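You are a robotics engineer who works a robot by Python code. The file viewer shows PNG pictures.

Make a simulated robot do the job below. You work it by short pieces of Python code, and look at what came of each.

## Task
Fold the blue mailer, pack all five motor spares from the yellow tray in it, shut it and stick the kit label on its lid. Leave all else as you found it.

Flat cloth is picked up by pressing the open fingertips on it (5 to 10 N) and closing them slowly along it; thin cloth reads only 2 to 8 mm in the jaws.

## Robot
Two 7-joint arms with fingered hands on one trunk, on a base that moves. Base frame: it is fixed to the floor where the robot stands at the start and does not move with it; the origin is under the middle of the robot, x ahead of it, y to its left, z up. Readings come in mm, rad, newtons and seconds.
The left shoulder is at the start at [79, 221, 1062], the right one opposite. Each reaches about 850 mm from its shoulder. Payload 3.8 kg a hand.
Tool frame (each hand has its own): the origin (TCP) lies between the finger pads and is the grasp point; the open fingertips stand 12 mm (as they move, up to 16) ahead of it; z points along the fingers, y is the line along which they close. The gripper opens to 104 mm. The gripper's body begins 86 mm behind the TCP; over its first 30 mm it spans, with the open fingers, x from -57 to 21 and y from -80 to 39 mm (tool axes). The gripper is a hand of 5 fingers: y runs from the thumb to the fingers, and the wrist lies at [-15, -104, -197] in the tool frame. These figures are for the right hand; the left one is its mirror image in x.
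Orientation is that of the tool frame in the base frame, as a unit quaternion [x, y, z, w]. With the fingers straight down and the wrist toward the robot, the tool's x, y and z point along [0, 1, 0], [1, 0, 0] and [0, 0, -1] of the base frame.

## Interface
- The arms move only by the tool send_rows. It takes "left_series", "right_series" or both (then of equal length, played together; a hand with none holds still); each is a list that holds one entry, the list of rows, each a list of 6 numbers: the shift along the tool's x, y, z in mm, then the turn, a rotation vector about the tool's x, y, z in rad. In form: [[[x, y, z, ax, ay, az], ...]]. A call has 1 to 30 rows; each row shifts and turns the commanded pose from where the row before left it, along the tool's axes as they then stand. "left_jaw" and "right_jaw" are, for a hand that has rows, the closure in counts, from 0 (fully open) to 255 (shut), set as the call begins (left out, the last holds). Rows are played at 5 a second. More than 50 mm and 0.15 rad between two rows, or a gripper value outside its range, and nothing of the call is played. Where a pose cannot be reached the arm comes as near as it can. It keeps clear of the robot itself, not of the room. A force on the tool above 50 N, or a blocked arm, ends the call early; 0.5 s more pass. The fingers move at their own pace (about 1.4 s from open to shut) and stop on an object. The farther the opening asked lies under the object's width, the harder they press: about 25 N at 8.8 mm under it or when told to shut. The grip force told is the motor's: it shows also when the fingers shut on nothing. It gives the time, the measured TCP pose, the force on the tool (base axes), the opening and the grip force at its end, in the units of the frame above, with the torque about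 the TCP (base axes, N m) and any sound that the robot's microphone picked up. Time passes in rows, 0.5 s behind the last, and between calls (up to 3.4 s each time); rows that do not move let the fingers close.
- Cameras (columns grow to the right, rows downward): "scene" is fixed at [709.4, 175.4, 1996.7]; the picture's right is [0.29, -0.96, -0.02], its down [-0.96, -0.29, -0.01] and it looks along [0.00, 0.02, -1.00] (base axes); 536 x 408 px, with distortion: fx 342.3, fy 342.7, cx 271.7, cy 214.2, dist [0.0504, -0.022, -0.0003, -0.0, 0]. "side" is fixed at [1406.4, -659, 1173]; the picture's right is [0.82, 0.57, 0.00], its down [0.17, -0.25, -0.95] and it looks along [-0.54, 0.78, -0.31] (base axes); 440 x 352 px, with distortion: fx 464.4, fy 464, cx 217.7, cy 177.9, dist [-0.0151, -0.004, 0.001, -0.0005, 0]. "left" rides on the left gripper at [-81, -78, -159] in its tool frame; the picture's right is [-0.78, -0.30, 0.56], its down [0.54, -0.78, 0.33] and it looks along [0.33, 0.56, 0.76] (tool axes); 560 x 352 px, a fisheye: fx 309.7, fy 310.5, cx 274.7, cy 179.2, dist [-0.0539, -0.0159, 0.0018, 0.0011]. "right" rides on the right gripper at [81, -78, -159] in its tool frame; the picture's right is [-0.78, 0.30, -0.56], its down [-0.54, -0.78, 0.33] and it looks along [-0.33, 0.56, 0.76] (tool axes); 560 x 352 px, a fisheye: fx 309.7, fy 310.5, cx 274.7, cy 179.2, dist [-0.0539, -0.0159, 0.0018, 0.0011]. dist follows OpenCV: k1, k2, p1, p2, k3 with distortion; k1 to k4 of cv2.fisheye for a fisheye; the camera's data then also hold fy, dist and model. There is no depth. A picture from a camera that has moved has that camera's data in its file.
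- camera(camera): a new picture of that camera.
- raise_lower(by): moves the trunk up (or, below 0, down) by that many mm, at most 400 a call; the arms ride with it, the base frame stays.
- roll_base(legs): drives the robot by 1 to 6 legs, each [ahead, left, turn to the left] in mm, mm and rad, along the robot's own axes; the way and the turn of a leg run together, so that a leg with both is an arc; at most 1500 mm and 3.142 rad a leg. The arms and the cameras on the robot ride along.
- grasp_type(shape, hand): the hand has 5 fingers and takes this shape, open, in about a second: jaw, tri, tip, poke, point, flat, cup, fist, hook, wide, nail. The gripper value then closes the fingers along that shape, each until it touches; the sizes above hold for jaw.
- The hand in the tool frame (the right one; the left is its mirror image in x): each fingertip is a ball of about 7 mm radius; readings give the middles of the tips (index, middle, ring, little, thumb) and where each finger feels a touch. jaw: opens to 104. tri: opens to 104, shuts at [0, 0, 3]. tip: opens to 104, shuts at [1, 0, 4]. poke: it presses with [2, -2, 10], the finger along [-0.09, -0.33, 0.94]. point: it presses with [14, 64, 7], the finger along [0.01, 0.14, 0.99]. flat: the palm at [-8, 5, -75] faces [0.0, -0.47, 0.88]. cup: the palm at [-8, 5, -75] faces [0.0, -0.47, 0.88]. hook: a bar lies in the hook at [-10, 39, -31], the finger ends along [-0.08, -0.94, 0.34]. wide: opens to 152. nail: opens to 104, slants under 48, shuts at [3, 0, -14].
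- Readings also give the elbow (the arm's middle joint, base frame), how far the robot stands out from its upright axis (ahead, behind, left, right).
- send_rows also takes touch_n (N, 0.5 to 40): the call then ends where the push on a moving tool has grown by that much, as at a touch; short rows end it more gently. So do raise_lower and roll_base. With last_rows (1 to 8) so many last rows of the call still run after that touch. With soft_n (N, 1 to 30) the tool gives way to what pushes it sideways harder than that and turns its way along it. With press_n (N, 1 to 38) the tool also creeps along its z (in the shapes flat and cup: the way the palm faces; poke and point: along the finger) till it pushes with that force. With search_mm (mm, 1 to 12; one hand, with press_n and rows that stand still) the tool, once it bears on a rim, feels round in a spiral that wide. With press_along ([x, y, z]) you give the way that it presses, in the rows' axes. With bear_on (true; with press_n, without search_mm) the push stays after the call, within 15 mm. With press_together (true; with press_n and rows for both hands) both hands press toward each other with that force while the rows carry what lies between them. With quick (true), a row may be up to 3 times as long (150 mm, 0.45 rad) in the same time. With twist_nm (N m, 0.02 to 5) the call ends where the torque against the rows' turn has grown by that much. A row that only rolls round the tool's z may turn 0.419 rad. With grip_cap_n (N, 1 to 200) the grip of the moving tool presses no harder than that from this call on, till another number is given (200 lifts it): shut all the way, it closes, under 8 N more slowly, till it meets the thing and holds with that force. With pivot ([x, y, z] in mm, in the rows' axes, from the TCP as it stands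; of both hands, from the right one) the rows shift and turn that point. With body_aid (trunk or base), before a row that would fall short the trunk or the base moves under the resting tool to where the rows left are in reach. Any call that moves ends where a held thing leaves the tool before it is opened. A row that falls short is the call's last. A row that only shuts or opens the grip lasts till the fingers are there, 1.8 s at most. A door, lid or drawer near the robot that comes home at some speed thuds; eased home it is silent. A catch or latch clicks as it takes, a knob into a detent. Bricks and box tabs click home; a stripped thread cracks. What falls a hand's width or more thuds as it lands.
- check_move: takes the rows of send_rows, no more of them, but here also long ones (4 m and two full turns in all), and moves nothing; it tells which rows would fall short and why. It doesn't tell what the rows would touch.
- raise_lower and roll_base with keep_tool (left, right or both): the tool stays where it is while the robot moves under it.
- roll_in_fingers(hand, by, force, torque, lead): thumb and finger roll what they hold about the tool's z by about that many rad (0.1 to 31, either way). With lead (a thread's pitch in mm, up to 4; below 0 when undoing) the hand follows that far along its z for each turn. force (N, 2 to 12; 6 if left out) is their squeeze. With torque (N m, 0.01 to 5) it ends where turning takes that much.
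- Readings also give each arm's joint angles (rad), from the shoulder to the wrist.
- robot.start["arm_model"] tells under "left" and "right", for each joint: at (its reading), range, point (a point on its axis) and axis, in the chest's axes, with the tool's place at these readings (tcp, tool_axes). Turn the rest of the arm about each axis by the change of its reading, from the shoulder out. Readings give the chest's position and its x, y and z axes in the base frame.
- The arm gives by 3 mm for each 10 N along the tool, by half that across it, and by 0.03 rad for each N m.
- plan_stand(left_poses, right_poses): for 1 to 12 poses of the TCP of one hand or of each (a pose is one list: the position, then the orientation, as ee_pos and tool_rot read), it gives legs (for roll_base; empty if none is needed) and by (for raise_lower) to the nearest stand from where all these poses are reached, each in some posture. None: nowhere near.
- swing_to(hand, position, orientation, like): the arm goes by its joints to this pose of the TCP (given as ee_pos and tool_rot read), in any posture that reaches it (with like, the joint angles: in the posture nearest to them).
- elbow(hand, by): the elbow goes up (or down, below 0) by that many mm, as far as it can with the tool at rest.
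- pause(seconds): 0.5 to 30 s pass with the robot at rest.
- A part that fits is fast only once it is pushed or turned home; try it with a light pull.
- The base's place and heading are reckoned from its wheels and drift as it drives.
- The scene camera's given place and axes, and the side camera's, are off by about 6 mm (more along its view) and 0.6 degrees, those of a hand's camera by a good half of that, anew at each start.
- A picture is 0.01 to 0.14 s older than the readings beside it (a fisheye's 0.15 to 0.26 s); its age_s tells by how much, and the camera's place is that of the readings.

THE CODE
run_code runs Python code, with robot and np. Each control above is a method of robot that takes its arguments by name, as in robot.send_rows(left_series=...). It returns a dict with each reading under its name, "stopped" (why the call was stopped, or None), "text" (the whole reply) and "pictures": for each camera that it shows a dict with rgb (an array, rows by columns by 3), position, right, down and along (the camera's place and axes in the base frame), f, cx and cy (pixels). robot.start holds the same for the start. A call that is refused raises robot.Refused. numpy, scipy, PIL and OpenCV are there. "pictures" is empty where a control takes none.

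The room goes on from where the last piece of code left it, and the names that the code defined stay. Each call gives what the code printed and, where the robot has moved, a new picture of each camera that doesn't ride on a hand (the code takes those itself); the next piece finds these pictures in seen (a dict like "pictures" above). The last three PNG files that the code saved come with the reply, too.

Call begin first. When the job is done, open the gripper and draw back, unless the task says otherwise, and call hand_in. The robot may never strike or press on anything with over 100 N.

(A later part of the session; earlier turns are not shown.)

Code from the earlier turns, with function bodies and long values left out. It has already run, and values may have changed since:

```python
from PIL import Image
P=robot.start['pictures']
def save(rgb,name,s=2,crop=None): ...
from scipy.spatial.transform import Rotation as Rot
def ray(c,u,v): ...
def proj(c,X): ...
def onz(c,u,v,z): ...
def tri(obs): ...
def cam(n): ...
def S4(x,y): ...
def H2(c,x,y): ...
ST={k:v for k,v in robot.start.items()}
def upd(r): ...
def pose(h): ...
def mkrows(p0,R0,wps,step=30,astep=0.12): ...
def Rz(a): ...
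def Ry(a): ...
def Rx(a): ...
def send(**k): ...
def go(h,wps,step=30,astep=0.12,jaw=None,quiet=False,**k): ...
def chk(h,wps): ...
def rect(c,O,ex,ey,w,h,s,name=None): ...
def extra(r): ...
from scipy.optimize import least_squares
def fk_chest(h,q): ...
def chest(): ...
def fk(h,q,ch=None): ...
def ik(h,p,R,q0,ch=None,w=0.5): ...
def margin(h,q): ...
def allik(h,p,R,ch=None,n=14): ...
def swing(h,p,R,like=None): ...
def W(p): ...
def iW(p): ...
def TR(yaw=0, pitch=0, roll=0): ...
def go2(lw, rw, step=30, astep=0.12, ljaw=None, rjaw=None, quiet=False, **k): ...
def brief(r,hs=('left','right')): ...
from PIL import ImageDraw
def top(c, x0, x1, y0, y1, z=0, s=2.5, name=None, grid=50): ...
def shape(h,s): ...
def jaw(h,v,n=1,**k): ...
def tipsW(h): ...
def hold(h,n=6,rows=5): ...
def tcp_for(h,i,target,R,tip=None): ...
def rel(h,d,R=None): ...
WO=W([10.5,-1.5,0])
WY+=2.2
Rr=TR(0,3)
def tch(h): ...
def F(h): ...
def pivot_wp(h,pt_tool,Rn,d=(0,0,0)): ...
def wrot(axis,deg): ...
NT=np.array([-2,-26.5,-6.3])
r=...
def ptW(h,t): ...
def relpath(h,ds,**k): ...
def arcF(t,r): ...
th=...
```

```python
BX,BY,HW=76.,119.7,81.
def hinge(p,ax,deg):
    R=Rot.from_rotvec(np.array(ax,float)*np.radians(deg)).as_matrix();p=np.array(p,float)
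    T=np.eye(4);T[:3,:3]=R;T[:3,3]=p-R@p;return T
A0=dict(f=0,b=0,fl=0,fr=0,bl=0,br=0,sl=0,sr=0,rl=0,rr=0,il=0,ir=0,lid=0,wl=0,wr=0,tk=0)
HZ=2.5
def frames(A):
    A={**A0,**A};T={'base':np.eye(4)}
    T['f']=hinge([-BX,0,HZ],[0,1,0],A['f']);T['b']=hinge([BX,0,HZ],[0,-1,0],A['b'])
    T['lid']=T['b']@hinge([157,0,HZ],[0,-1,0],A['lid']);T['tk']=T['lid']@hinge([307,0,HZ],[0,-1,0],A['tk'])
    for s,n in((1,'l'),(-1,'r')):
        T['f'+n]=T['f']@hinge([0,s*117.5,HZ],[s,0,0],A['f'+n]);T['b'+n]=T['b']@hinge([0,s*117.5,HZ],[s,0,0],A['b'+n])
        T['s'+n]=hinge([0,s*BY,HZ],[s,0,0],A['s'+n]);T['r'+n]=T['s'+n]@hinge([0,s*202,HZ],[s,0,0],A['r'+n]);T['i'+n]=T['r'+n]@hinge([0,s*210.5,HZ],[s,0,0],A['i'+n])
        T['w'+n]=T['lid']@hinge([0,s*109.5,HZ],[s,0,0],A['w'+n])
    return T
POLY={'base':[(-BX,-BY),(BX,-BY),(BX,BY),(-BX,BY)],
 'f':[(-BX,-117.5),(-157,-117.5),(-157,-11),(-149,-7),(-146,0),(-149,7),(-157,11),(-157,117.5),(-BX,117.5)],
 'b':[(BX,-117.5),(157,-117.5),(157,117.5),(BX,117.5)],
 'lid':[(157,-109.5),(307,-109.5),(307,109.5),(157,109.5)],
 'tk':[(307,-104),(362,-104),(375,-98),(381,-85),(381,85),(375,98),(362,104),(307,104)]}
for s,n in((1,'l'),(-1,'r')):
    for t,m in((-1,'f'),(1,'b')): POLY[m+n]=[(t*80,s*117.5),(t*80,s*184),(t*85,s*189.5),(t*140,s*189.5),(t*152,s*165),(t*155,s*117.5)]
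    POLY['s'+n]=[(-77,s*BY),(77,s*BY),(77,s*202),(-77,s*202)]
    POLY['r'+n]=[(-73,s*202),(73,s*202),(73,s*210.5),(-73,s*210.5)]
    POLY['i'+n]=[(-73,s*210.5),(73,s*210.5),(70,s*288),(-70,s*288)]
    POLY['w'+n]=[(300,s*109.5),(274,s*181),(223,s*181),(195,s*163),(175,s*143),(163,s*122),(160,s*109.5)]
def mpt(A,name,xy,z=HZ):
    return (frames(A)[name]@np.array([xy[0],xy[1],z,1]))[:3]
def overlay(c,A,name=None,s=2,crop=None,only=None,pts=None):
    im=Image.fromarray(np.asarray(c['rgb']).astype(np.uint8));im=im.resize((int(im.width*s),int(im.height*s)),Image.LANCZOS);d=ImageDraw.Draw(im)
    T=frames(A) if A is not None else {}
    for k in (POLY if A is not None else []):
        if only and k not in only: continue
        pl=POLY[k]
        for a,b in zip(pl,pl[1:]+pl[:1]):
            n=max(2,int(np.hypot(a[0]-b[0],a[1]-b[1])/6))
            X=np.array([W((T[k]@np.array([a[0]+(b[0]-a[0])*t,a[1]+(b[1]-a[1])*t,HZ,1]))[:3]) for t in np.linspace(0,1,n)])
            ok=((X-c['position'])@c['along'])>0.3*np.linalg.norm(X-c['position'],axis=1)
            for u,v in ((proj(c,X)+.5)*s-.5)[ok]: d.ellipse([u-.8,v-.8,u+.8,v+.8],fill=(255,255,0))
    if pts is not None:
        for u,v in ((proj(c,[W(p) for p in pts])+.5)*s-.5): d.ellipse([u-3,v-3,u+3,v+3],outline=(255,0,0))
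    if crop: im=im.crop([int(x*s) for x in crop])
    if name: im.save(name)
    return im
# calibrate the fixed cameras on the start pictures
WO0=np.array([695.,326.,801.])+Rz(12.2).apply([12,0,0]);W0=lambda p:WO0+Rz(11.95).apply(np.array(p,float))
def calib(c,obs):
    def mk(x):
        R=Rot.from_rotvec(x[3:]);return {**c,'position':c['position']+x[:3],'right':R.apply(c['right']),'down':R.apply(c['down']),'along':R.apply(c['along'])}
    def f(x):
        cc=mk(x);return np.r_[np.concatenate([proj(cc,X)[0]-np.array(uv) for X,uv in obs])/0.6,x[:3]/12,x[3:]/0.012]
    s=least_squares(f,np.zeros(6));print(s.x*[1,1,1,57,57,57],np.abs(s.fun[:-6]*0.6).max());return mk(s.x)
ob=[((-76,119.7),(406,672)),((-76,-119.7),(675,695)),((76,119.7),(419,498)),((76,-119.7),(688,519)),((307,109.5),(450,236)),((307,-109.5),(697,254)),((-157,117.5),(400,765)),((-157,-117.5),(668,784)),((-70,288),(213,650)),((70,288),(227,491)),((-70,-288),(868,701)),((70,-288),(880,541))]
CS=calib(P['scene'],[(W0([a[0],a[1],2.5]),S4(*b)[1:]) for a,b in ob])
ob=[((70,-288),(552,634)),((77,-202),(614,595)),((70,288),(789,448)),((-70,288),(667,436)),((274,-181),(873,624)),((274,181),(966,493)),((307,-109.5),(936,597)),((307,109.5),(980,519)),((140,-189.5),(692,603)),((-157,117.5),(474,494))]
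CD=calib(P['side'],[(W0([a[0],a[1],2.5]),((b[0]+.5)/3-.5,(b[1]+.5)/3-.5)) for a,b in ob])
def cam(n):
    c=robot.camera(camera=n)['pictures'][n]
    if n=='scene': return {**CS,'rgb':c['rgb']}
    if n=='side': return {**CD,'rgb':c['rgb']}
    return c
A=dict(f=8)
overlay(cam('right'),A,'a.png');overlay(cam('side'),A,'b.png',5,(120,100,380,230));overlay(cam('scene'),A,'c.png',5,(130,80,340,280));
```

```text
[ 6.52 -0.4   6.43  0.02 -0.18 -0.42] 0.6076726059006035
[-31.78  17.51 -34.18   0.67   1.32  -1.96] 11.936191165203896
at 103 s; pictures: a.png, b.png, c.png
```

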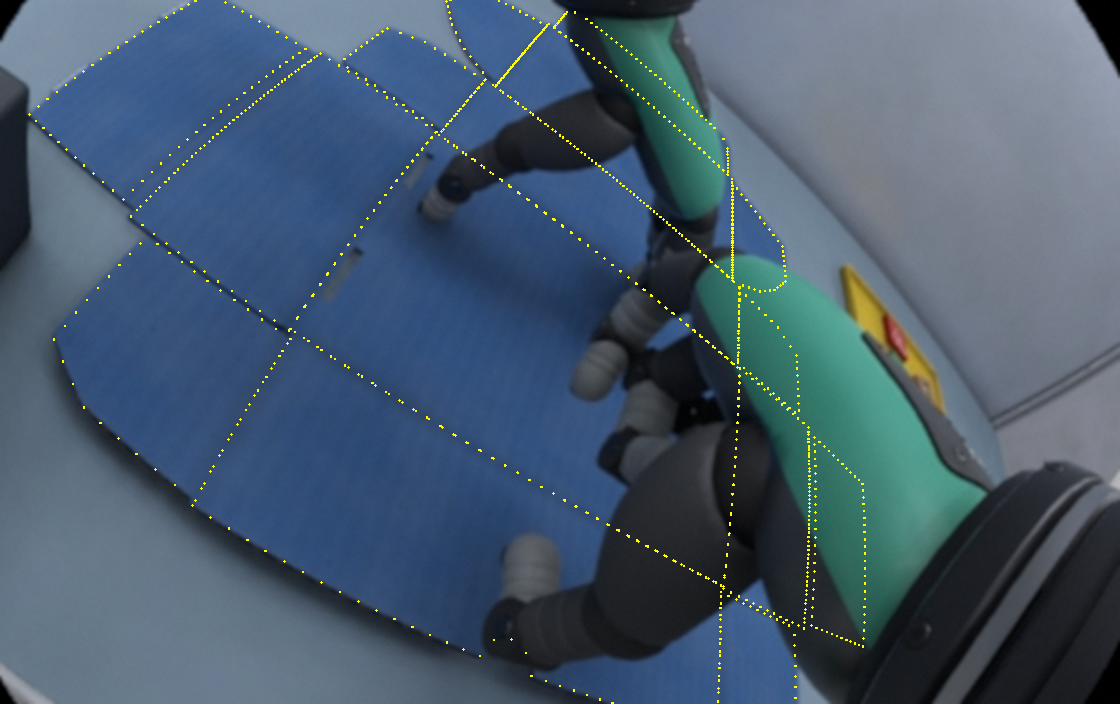

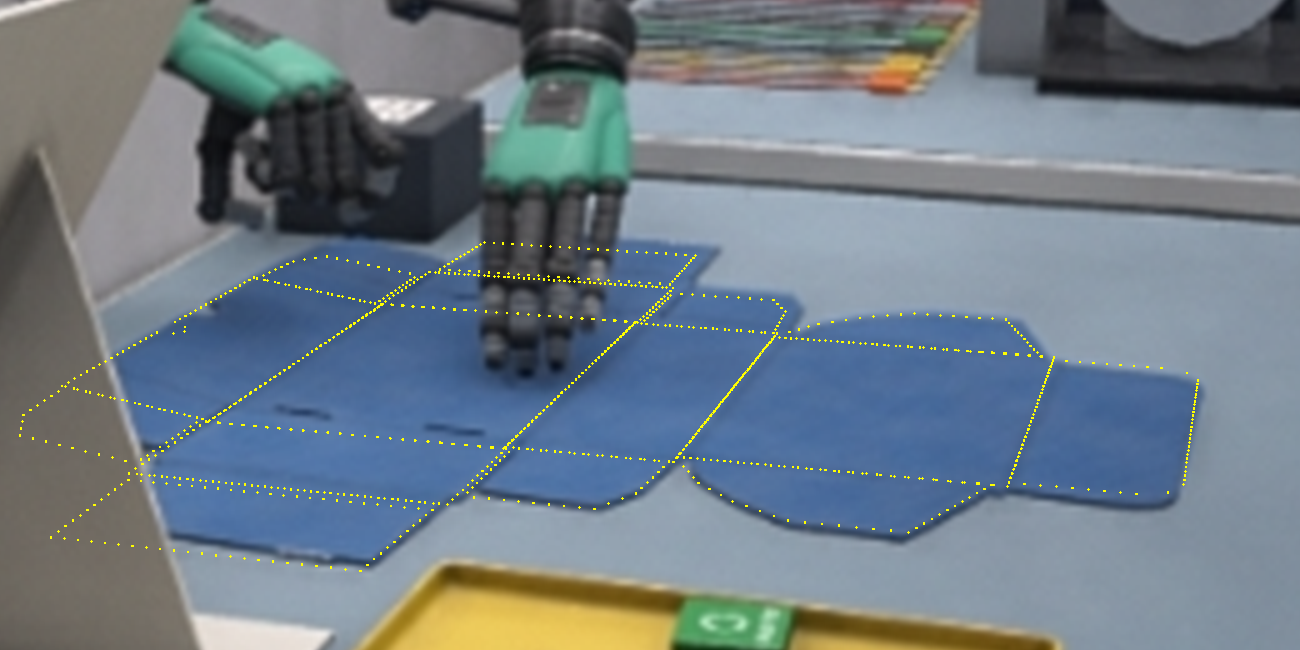

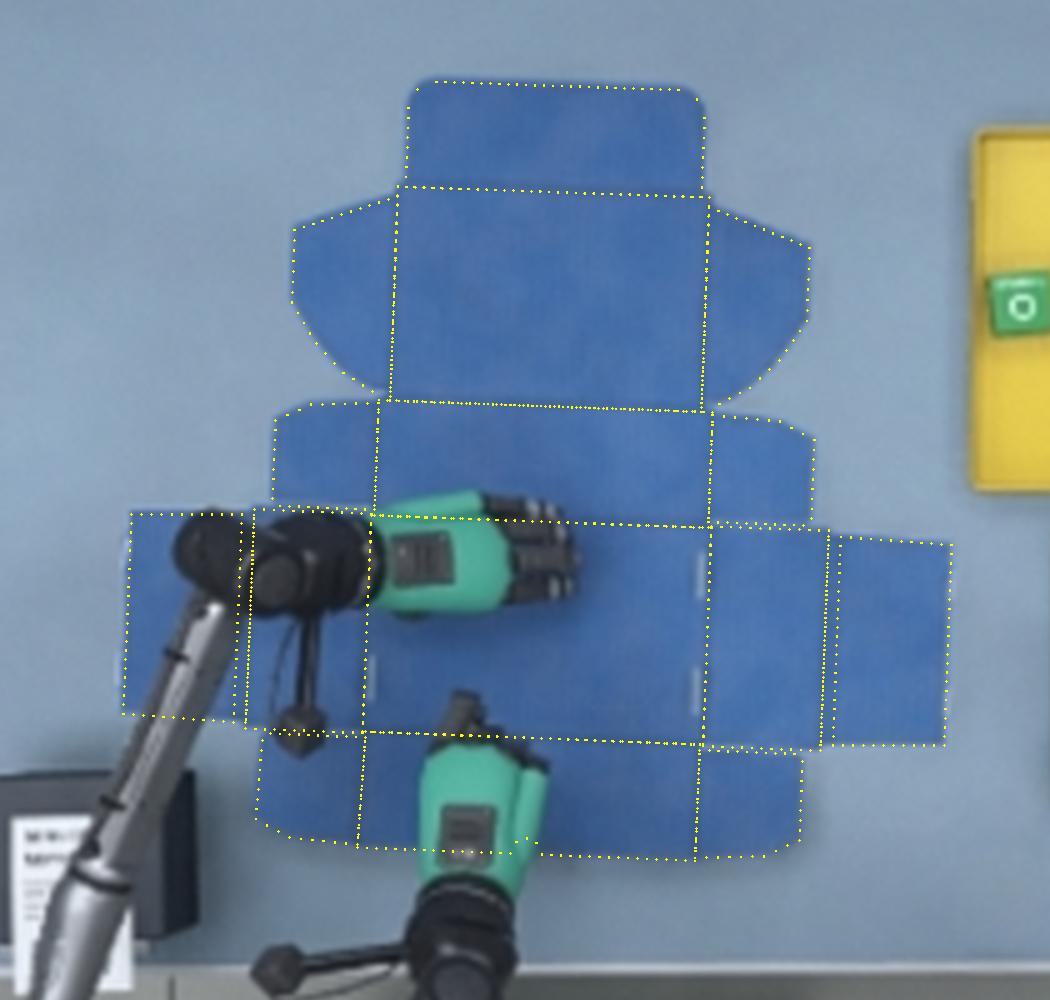

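```python
CD=calib(P['side'],[(W0([a[0],a[1],2.5]),((b[0]+.5)/3-.5,(b[1]+.5)/3-.5)) for a,b in ob[:-1]])
Rr=TR(0,6)
def tipgo(h,i,pts,R,tip=None,**k):
    return go(h,[(tcp_for(h,i,p,R,tip),R) for p in pts],**k)
tipgo('right',4,[[-175,-40,70],[-178,-80,40],[-178,-80,14]],Rr,quiet=True)
tipgo('right',4,[[-178,-80,0]],Rr,step=2,touch_n=1.5,quiet=True);print(tipsW('right')[4],F('right'))
relpath('right',[[0,0,0.7],[8,0,0.7]],step=3,quiet=True)
for d in ([4,0,0],[3,0,0],[3,0,1],[3,0,3],[3,0,4],[3,0,5]):
    relpath('right',[d],step=2,quiet=True);print(tipsW('right')[4].round(1),F('right'),tch('right'))
    if F('right')[0]<-9:break
save(cam('right')['rgb'],'a.png',2)
```

```text
[ 1.1  -0.63  2.05 -0.   -0.16 -0.42] 1.422764393900991
[-177.71  -78.88    7.69] [ 0.6  0.  -0.7]
[-166.   -78.9    8.6] [-0.9  0.  -0.8] []
[-162.7  -78.9    8.6] [-0.9  0.4  0.1] ['right_touch: [-, -, -, -, [1.5, -24.2, -13.0]]']
[-161.5  -78.5    8.1] [-4.8 -0.3  1.1] ['right_touch: [-, -, -, -, [0.7, -26.6, -14.0]]']
[-155.6  -79.4   12.7] [-0.2 -0.5 -0.6] ['right_touch: [-, -, -, -, [1.1, -27.0, -20.7]]']
[-155.9  -79.3   17. ] [-2.2 -0.1 -1.1] ['right_touch: [-, -, -, -, [0.5, -29.3, -21.3]]']
[-151.8  -78.7   23.1] [-2.4 -0.7 -1.8] ['right_touch: [-, -, -, -, [1.3, -28.1, -20.3]]']
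at 117 s; pictures: scene, side, a.png
```

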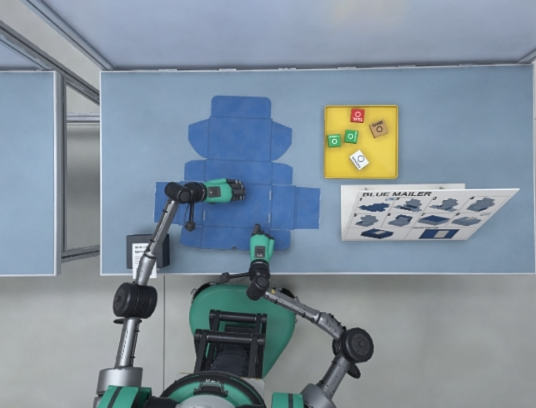

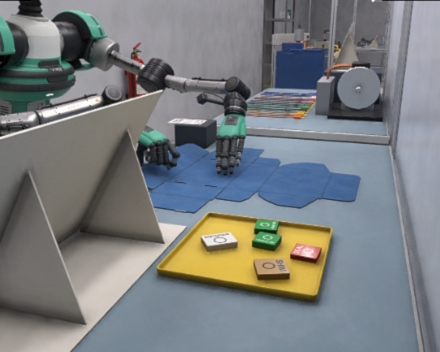

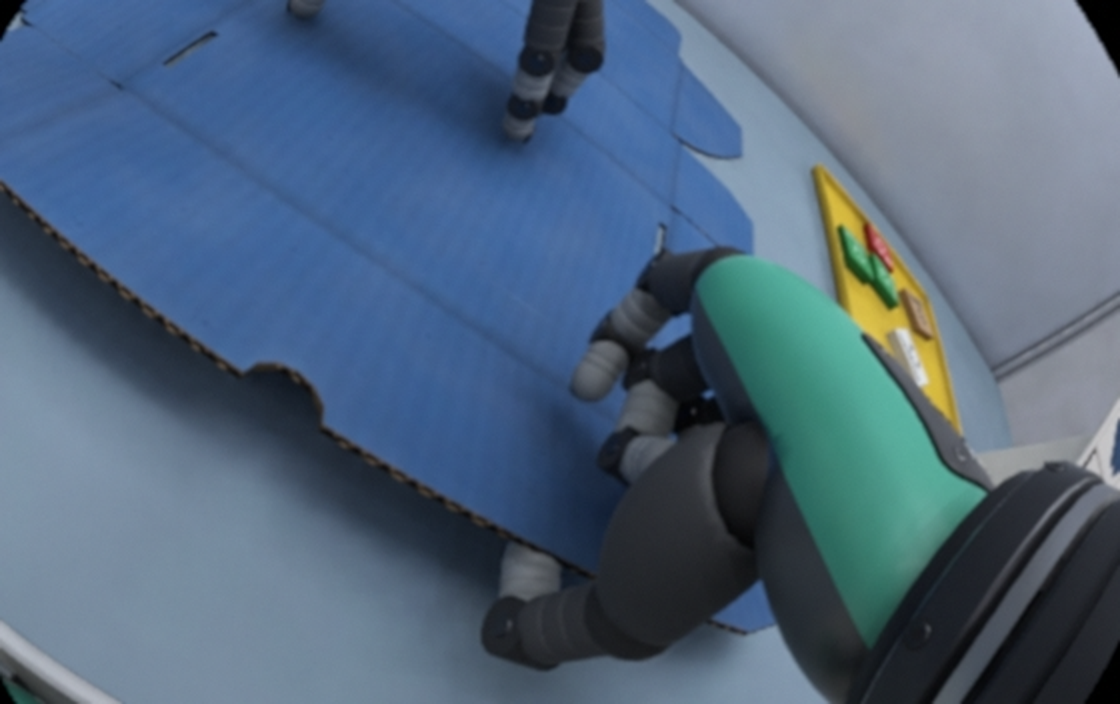

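```python
def fpt(t,r,y,off=10):
    a=np.radians(t);return [-BX-r*np.cos(a)-off*np.sin(a),y,HZ+r*np.sin(a)-off*np.cos(a)]
tipgo('right',4,[fpt(28,73,-82),fpt(36,69,-85)]+[fpt(t,66,-85) for t in range(45,91,9)],Rr,step=10,quiet=True);print(tipsW('right')[4].round(1),F('right'),tch('right'))
tipgo('right',4,[fpt(t,66,-85) for t in range(99,136,9)],Rr,step=10,quiet=True);print(tipsW('right')[[0,4]].round(1),F('right'),tch('right'))
r=upd(robot.pause(seconds=2));print(tch('right'))
overlay(cam('right'),dict(f=135),'a.png');
tipgo('right',4,[fpt(t,66,-85) for t in range(126,60,-9)],Rr,step=10,quiet=True);print(tipsW('right')[4].round(1),F('right'),tch('right'))
overlay(cam('right'),dict(f=90),'b.png');overlay(cam('side'),dict(f=90),'c.png',5,(120,100,380,230));
```

```text
[-84.6 -84.   67.1] [-4.   1.2 -1.8] ['right_touch: [-, -, -, -, [1.4, -25.0, -13.6]]']
[[ 23.5 -86.   63.1]
 [-38.3 -86.1  58.3]] [-4.   0.4  1.6] ['right_touch: [-, -, -, -, [-2.6, -26.2, -6.0]]']
['right_mean force: [-4.02, -0.81, 1.37]', 'right_touch: [-, -, -, -, [-3.7, -26.2, -5.5]]']
[-115.3  -85.1   58.7] [-0.2 -0.   6.1] ['right_touch: [-, [-10.1, -6.5, -33.8], [-25.1, -5.1, -33.5], -, -]']
at 133 s; pictures: scene, side, a.png, b.png, c.png
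```

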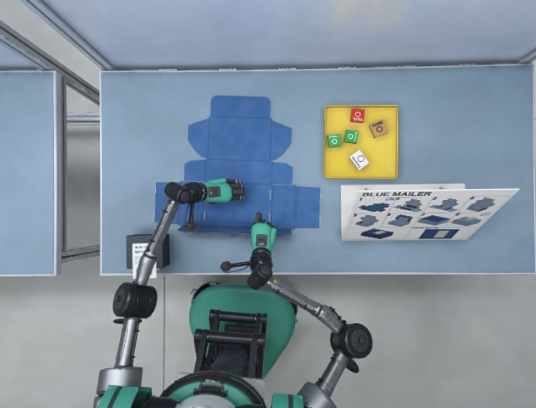

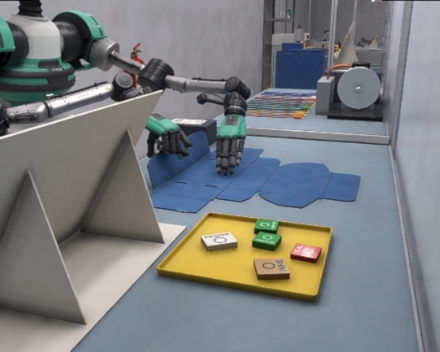

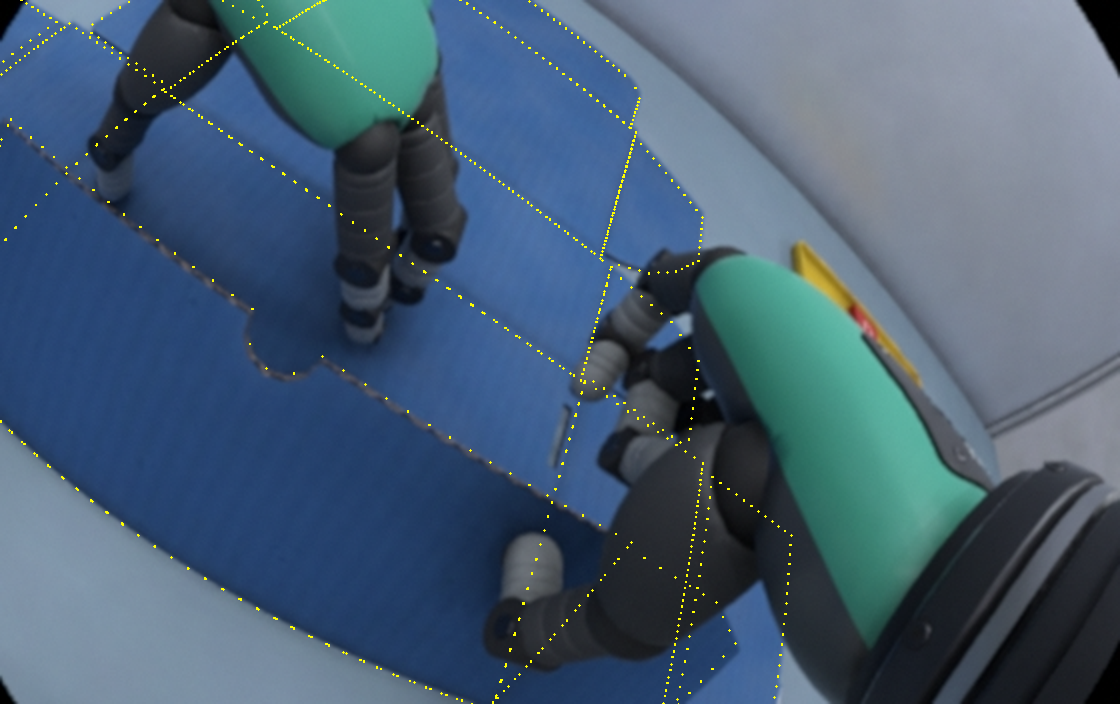

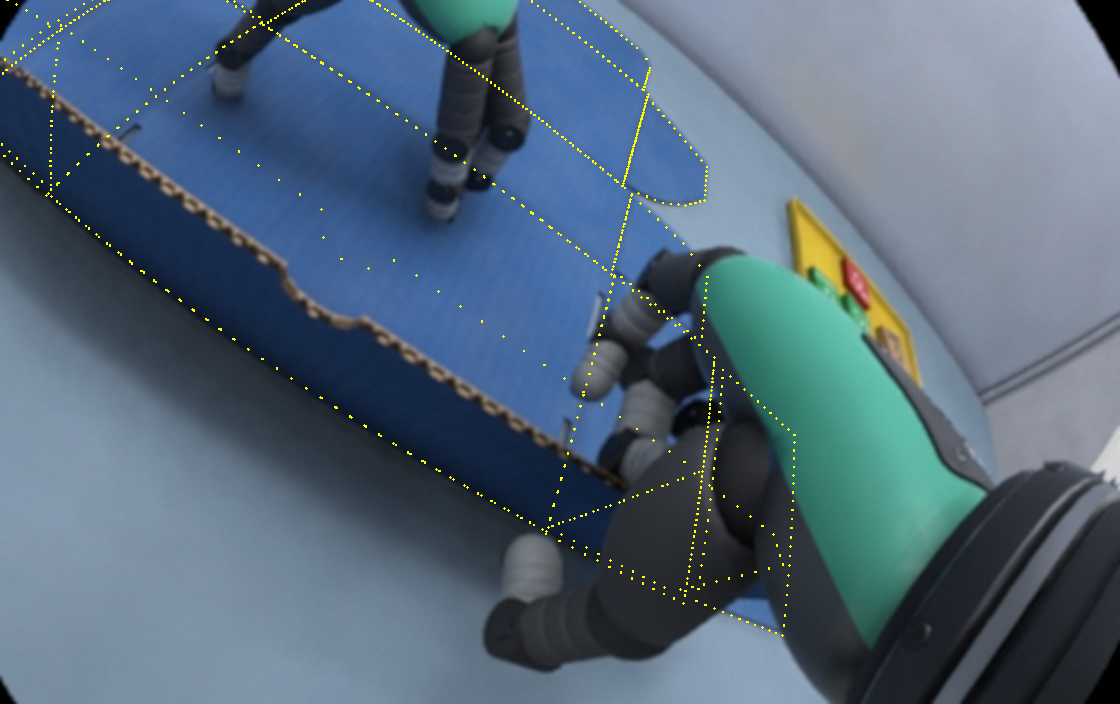

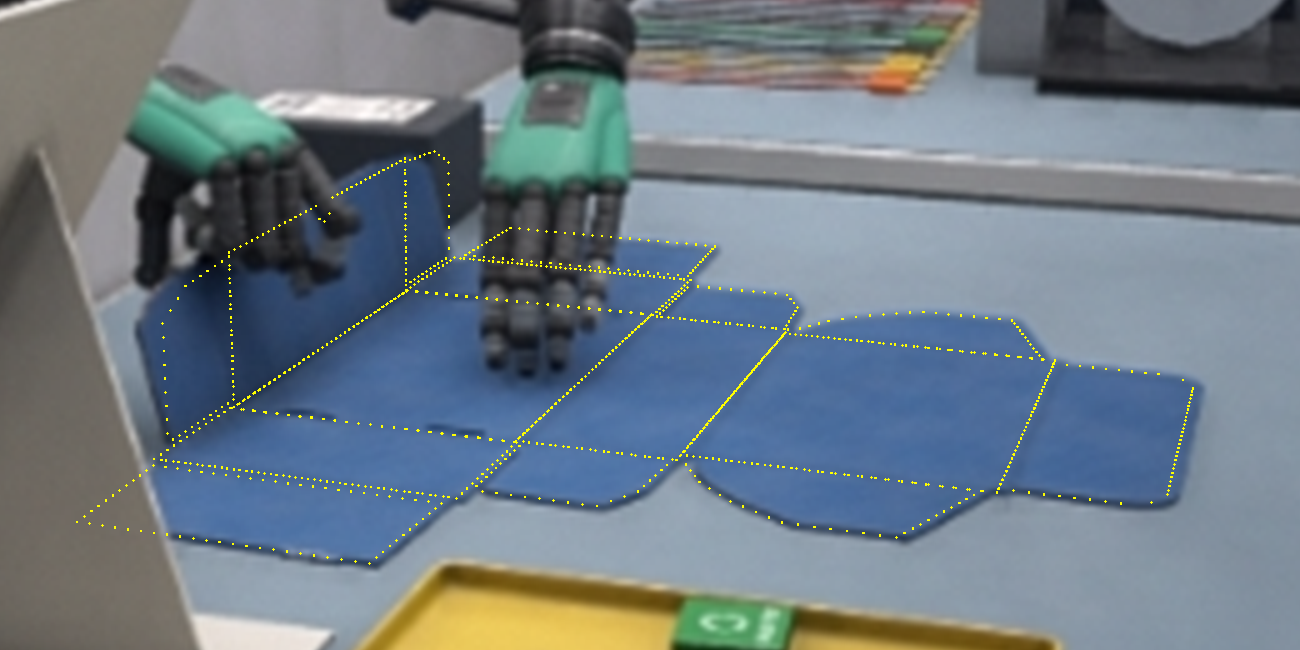

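```python
relpath('right',[[4,0,12],[4,0,45],[-10,0,70]],step=10,quiet=True)
def fitang(obs,A,keys,name_pts=None):
    # obs: (cam,u,v,panel,(x,y)) ; fits the crease angles in keys
    def f(x):
        B={**A,**dict(zip(keys,x))};return np.concatenate([proj(c,W(mpt(B,n,xy)))[0]-np.array([u,v]) for c,u,v,n,xy in obs])
    s=least_squares(f,[A.get(k,0)+.01 for k in keys]);print(dict(zip(keys,s.x.round(1))),s.fun.round(1));return {**A,**dict(zip(keys,s.x))}
overlay(cam('right'),dict(f=85),'b.png');overlay(cam('side'),dict(f=85),'c.png',5,(120,100,380,230));overlay(cam('left'),dict(f=85),'a.png');
```

```text
at 140 s; pictures: scene, side, b.png, c.png, a.png
```

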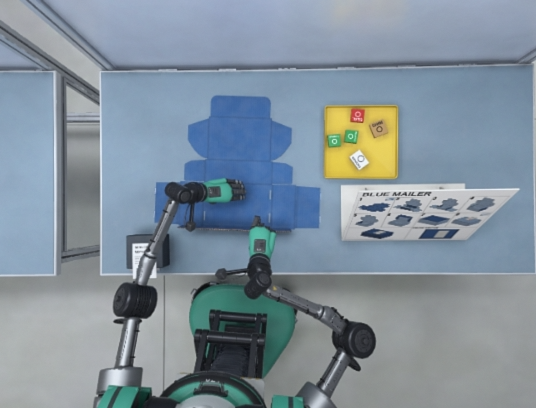

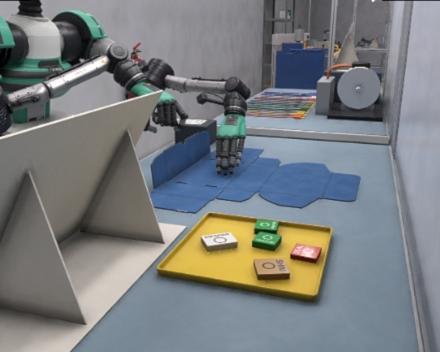

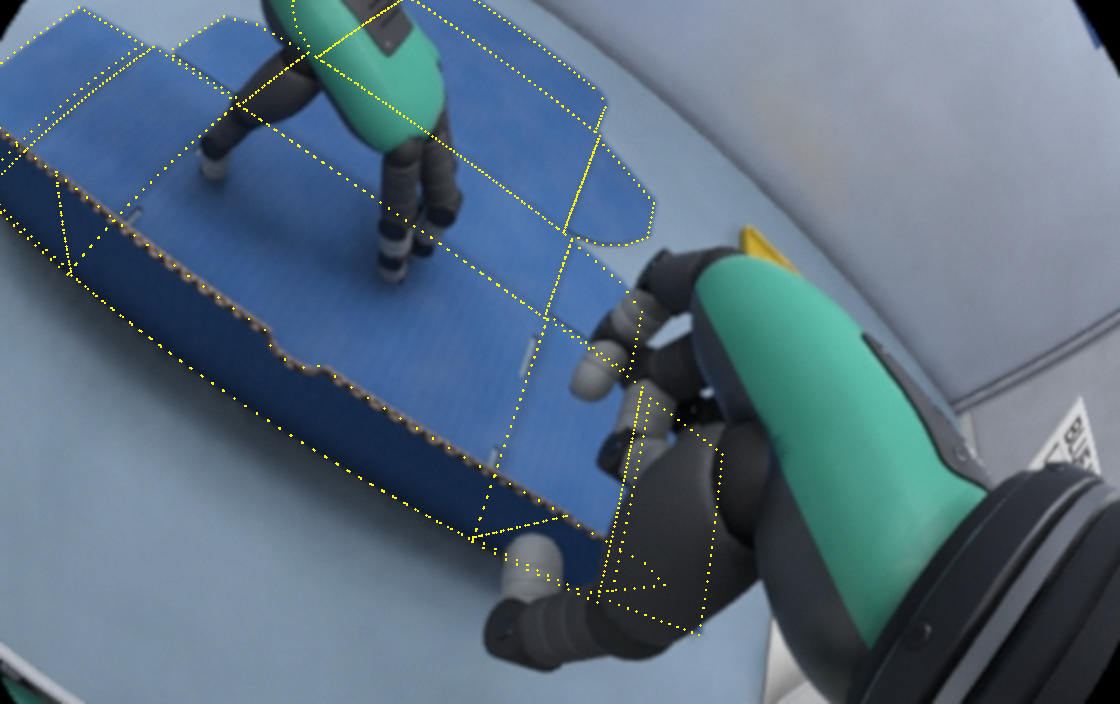

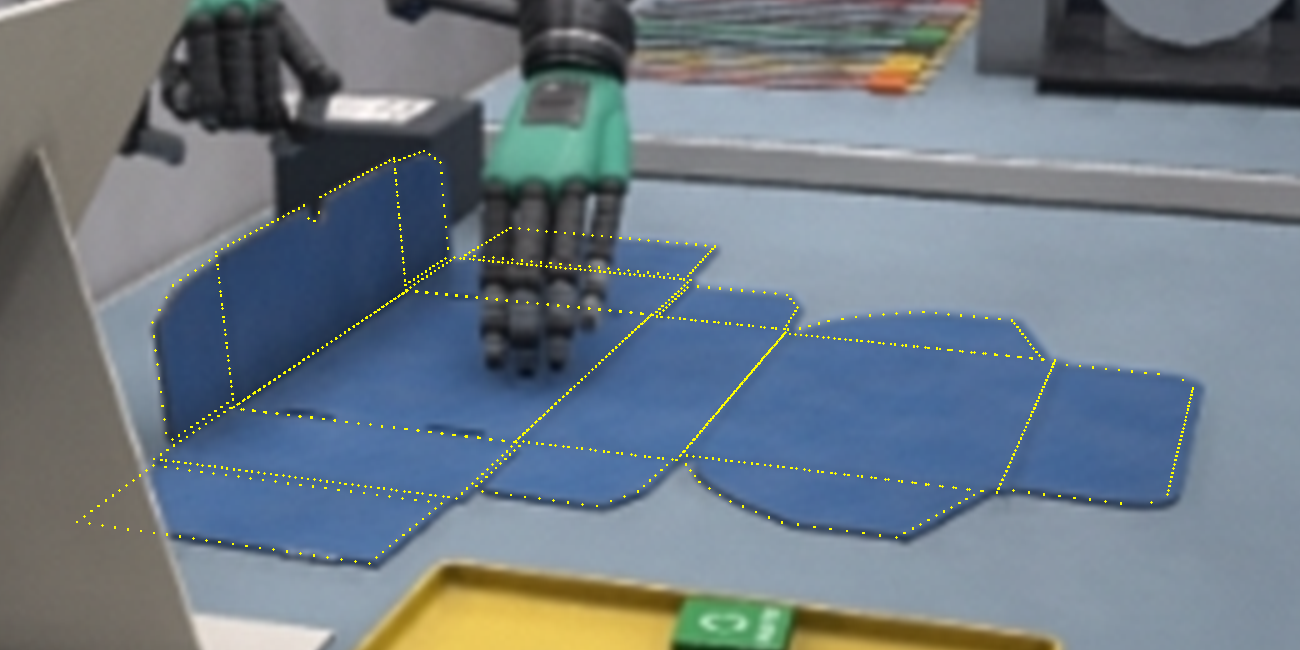

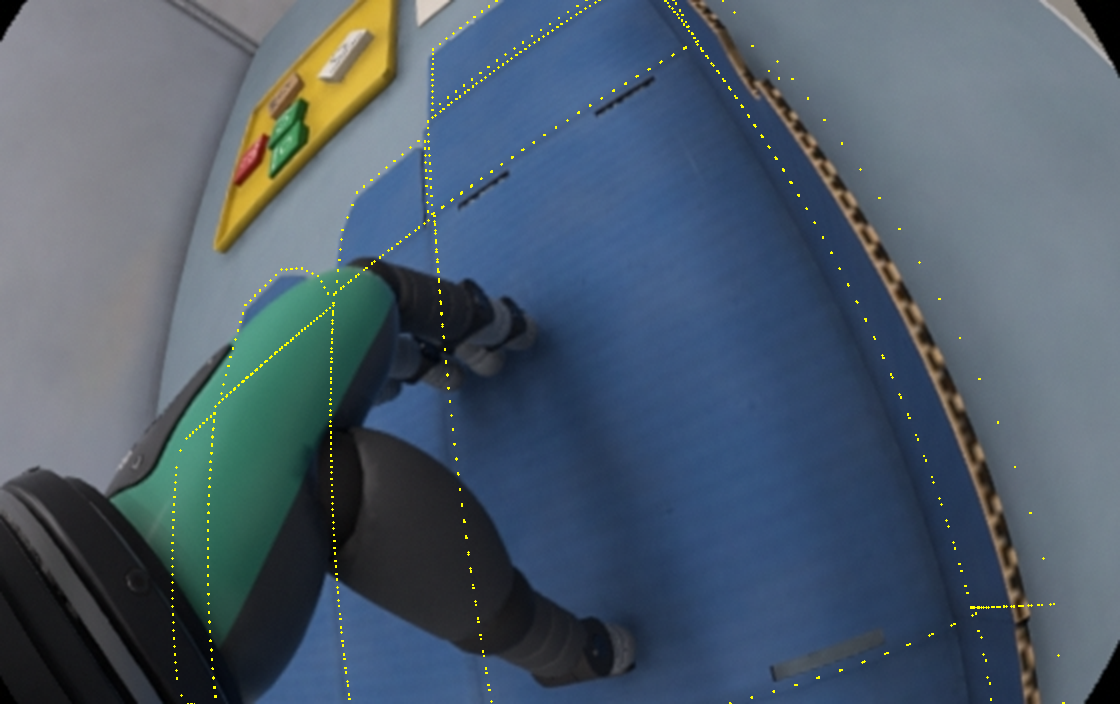

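```python
A=dict(f=86)
Rr=TR(115,10)
r=chk('right',[(W([-260,-230,170]),TR(30,5)),(W([-290,-230,170]),Rr)])
if 'every row' in r['text']:
    go('right',[(W([-260,-230,170]),TR(30,5)),(W([-290,-230,170]),Rr)])
    cb=cam('right');save(cb['rgb'],'a.png',2)
print(iW([111.3,195.9,801]))
cS=cam('scene')
top(cS,-700,450,-700,500,0,1.1,'b.png',100);
```

```text
right hand would fall short: row 3 (row 3: joint 4 at its end (1 is at the shoulder); short by 39.0 mm and 0.087 rad; another posture of the arm reaches the last pose; with body_aid the robot looks for a place from which the rows are in reach)
right fingertips at the last pose, as now bent (base frame): [[475.0, 57.0, 991.0], [508.0, 32.0, 1018.0], [523.0, 39.0, 1025.0], [534.0, 44.0, 1032.0], [513.0, 9.0, 980.0]]
[-620.22   18.85    0.  ]
at 142 s; pictures: scene, side, b.png
```

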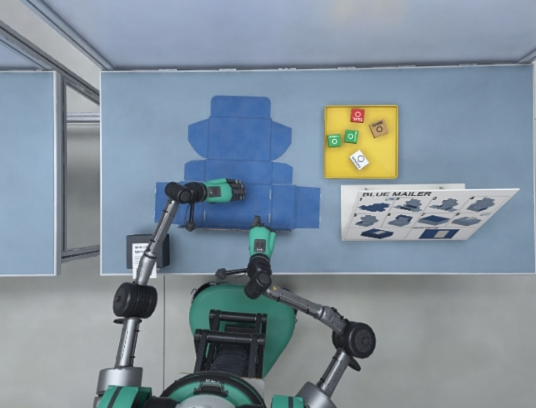

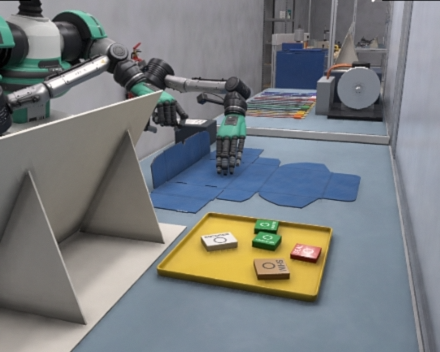

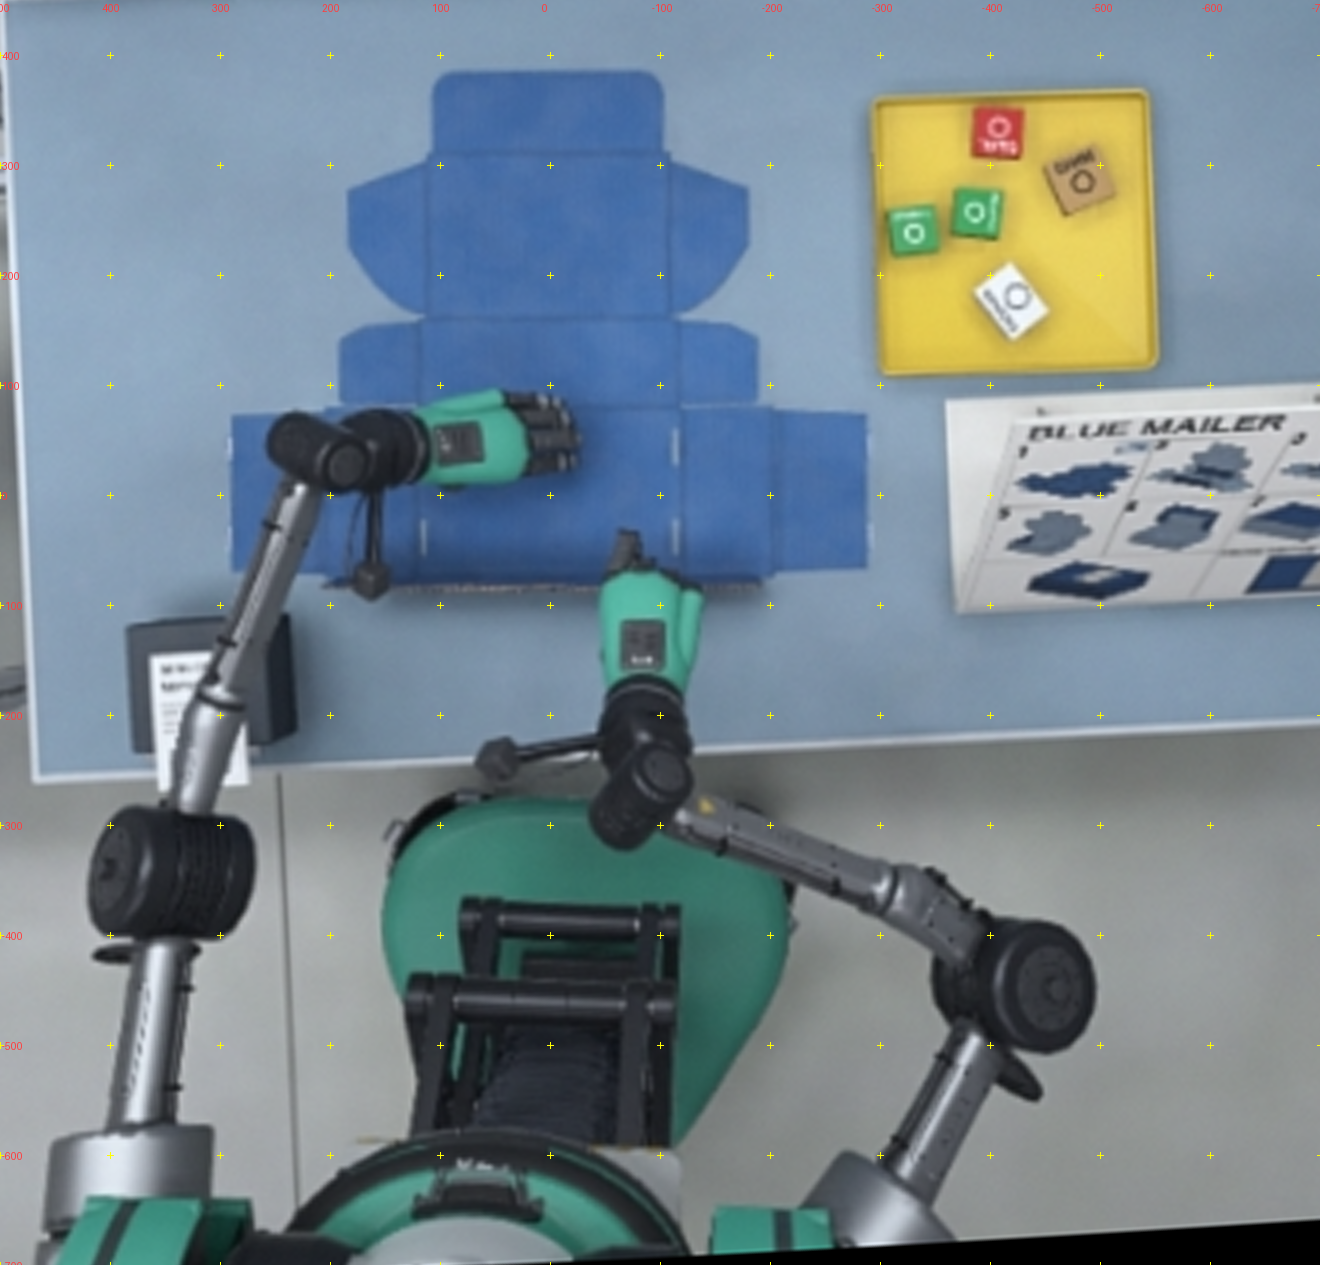

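```python
shape('right','poke');jaw('right',255,2);print(ST['right_fingertips'])
def earpt(name,ang,d,h,A,off=10.):
    # fingertip centre on the outer face of an ear: d from its crease, h up the wall
    t=-1 if name[0]=='f' else 1;s=1 if name[1]=='l' else -1
    return mpt({**A,name:ang},name,(t*(BX+h),s*(117.5+d)),HZ-off)
Rr=TR(20,-8)
p0=earpt('fr',-12,50,60,A)
tipgo('right',0,[p0+[0,0,70],p0],Rr,quiet=True)
for t0,t1 in((0,45),(54,99),(108,145)):
    tipgo('right',0,[earpt('fr',t,50,60,A) for t in np.linspace(t0,t1,6)],Rr,step=12,quiet=True);print(t1,tipsW('right')[0].round(1),F('right'),tch('right'))
overlay(cam('right'),{**A,'fr':145},'a.png');overlay(cam('side'),{**A,'fr':145},'c.png',5,(120,100,380,230));overlay(cam('left'),{**A,'fr':145},'b.png');
```

```text
[[1.6, 0.9, 3.8], [-9.2, -3.8, -47.1], [-25.4, -7.6, -55.5], [-38.5, -8.3, -62.0], [5.7, -3.0, -40.9]]
45 [ -56.1 -159.9   66.8] [-1.8 -1.5  1.8] ['right_touch: [[1.7, 9.1, -4.7], -, -, -, -]']
99 [ -26.2 -120.2   65.5] [-2.5 -1.3  1.6] ['right_touch: [[-0.3, 6.3, 8.5], -, -, -, -]']
145 [-46.9 -81.8  65.8] [-1.5 -0.   1.9] ['right_touch: [[1.3, 9.5, -3.7], -, -, -, -]']
at 156 s; pictures: scene, side, a.png, c.png, b.png
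```

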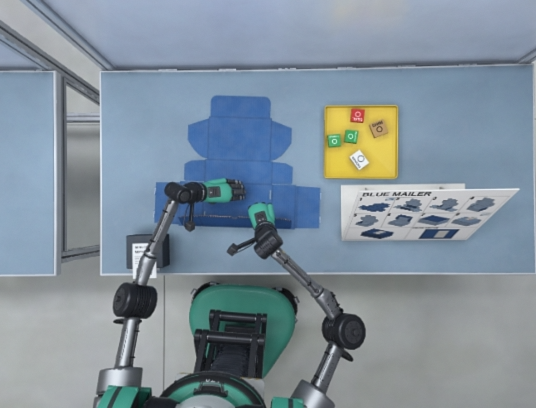

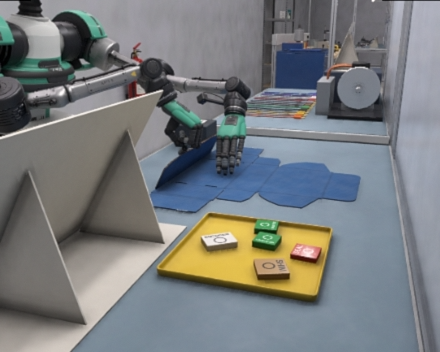

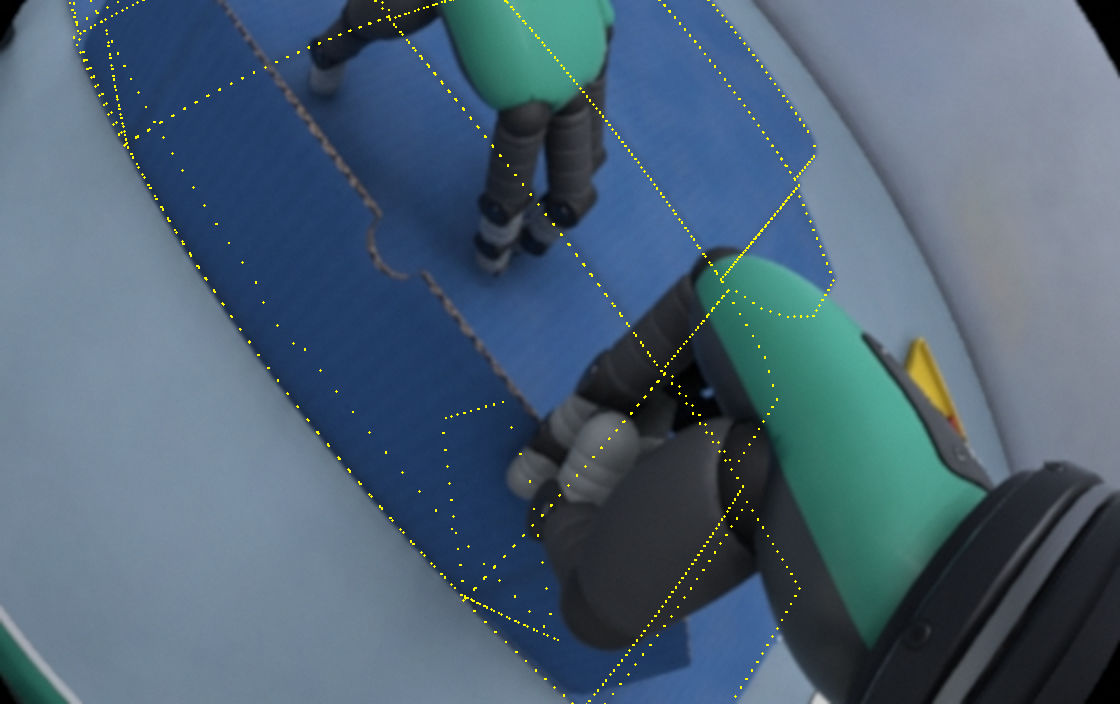

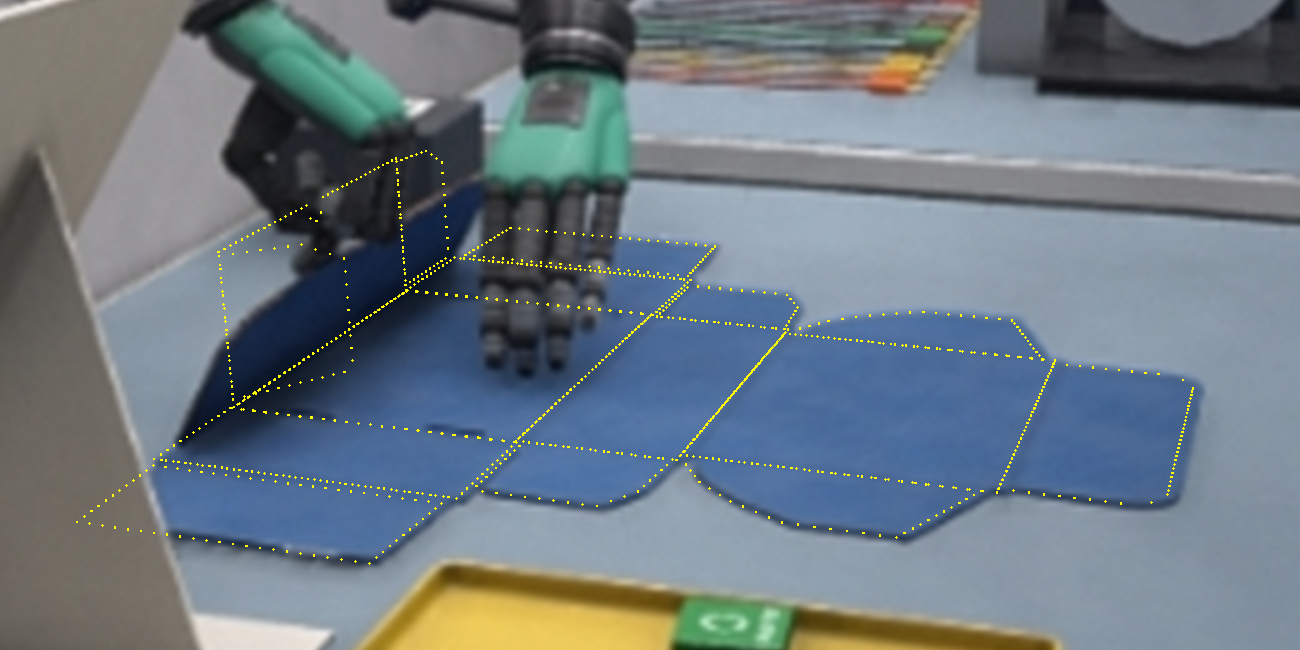

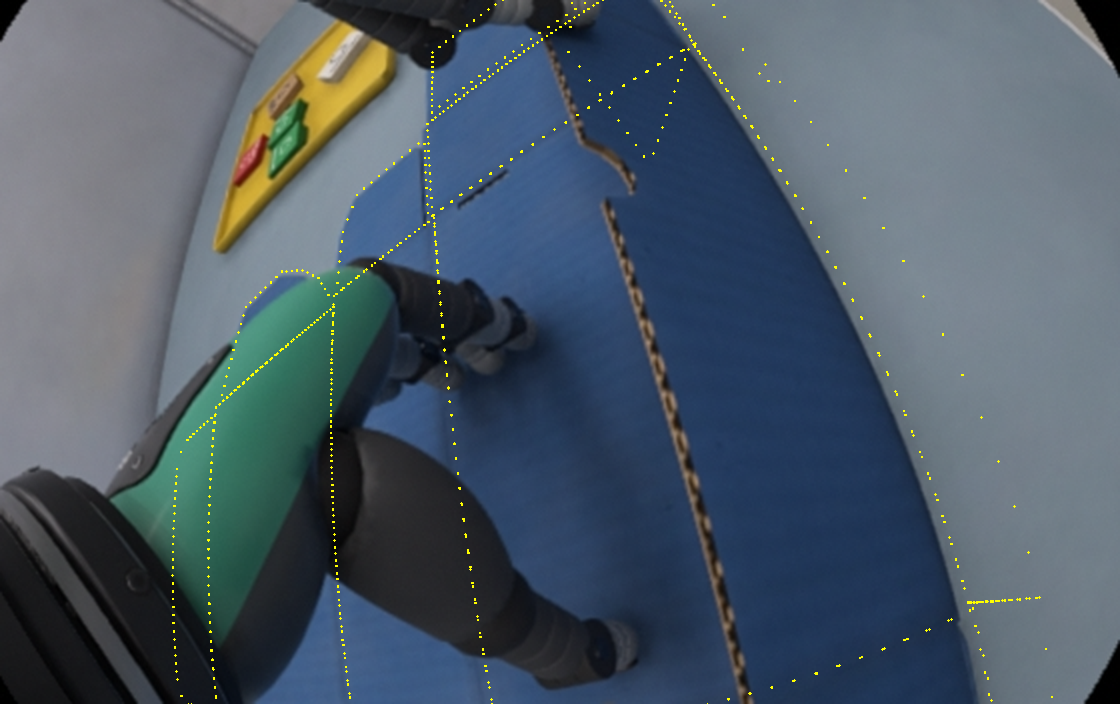

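```python
relpath('right',[[-25,0,8],[-60,0,15],[-80,-20,60],[-110,-120,110]],step=12,quiet=True)
overlay(cam('right'),A,'a.png')
p,R=pose('left')
c0=WO.copy();dv=Rz(WY).apply([50,120,0])
wps=[(c0+dv*t+Rz(3*t).apply(p-c0),Rz(3*t)*R) for t in np.linspace(0,1,15)[1:]]
chk('left',wps[-1:])
r=go('left',wps,step=12,press_n=10)
WO=c0+dv;WY+=3
overlay(cam('scene'),A,'c.png',4,(90,60,340,290));
```

```text
left hand would fall short: row 2 (row 2: the arm is stretched; short by 55.0 mm and 0.017 rad; the last pose is in reach with the trunk moved by -150.0 mm; with body_aid the robot looks for a place from which the rows are in reach)
left fingertips at the last pose, as now bent (base frame): [[769.0, 448.0, 800.0], [784.0, 456.0, 799.0], [800.0, 462.0, 803.0], [812.0, 471.0, 822.0], [725.0, 555.0, 802.0]]
t=166.6 stop=None
 left W=[ 52.9 108.9  12. ] F=[-2.  -3.7 10.6] w=91.7 g=0.1
   | left_touch: [-, [8.1, 61.5, 12.3], -, -, [-5.0, -60.5, 9.7]]
   | left hand out of reach, approached as far as the arm can: row 9 (row 9: the arm is stretched; short by 5.0 mm and 0.0 rad)
at 167 s; pictures: scene, side, a.png, c.png
```

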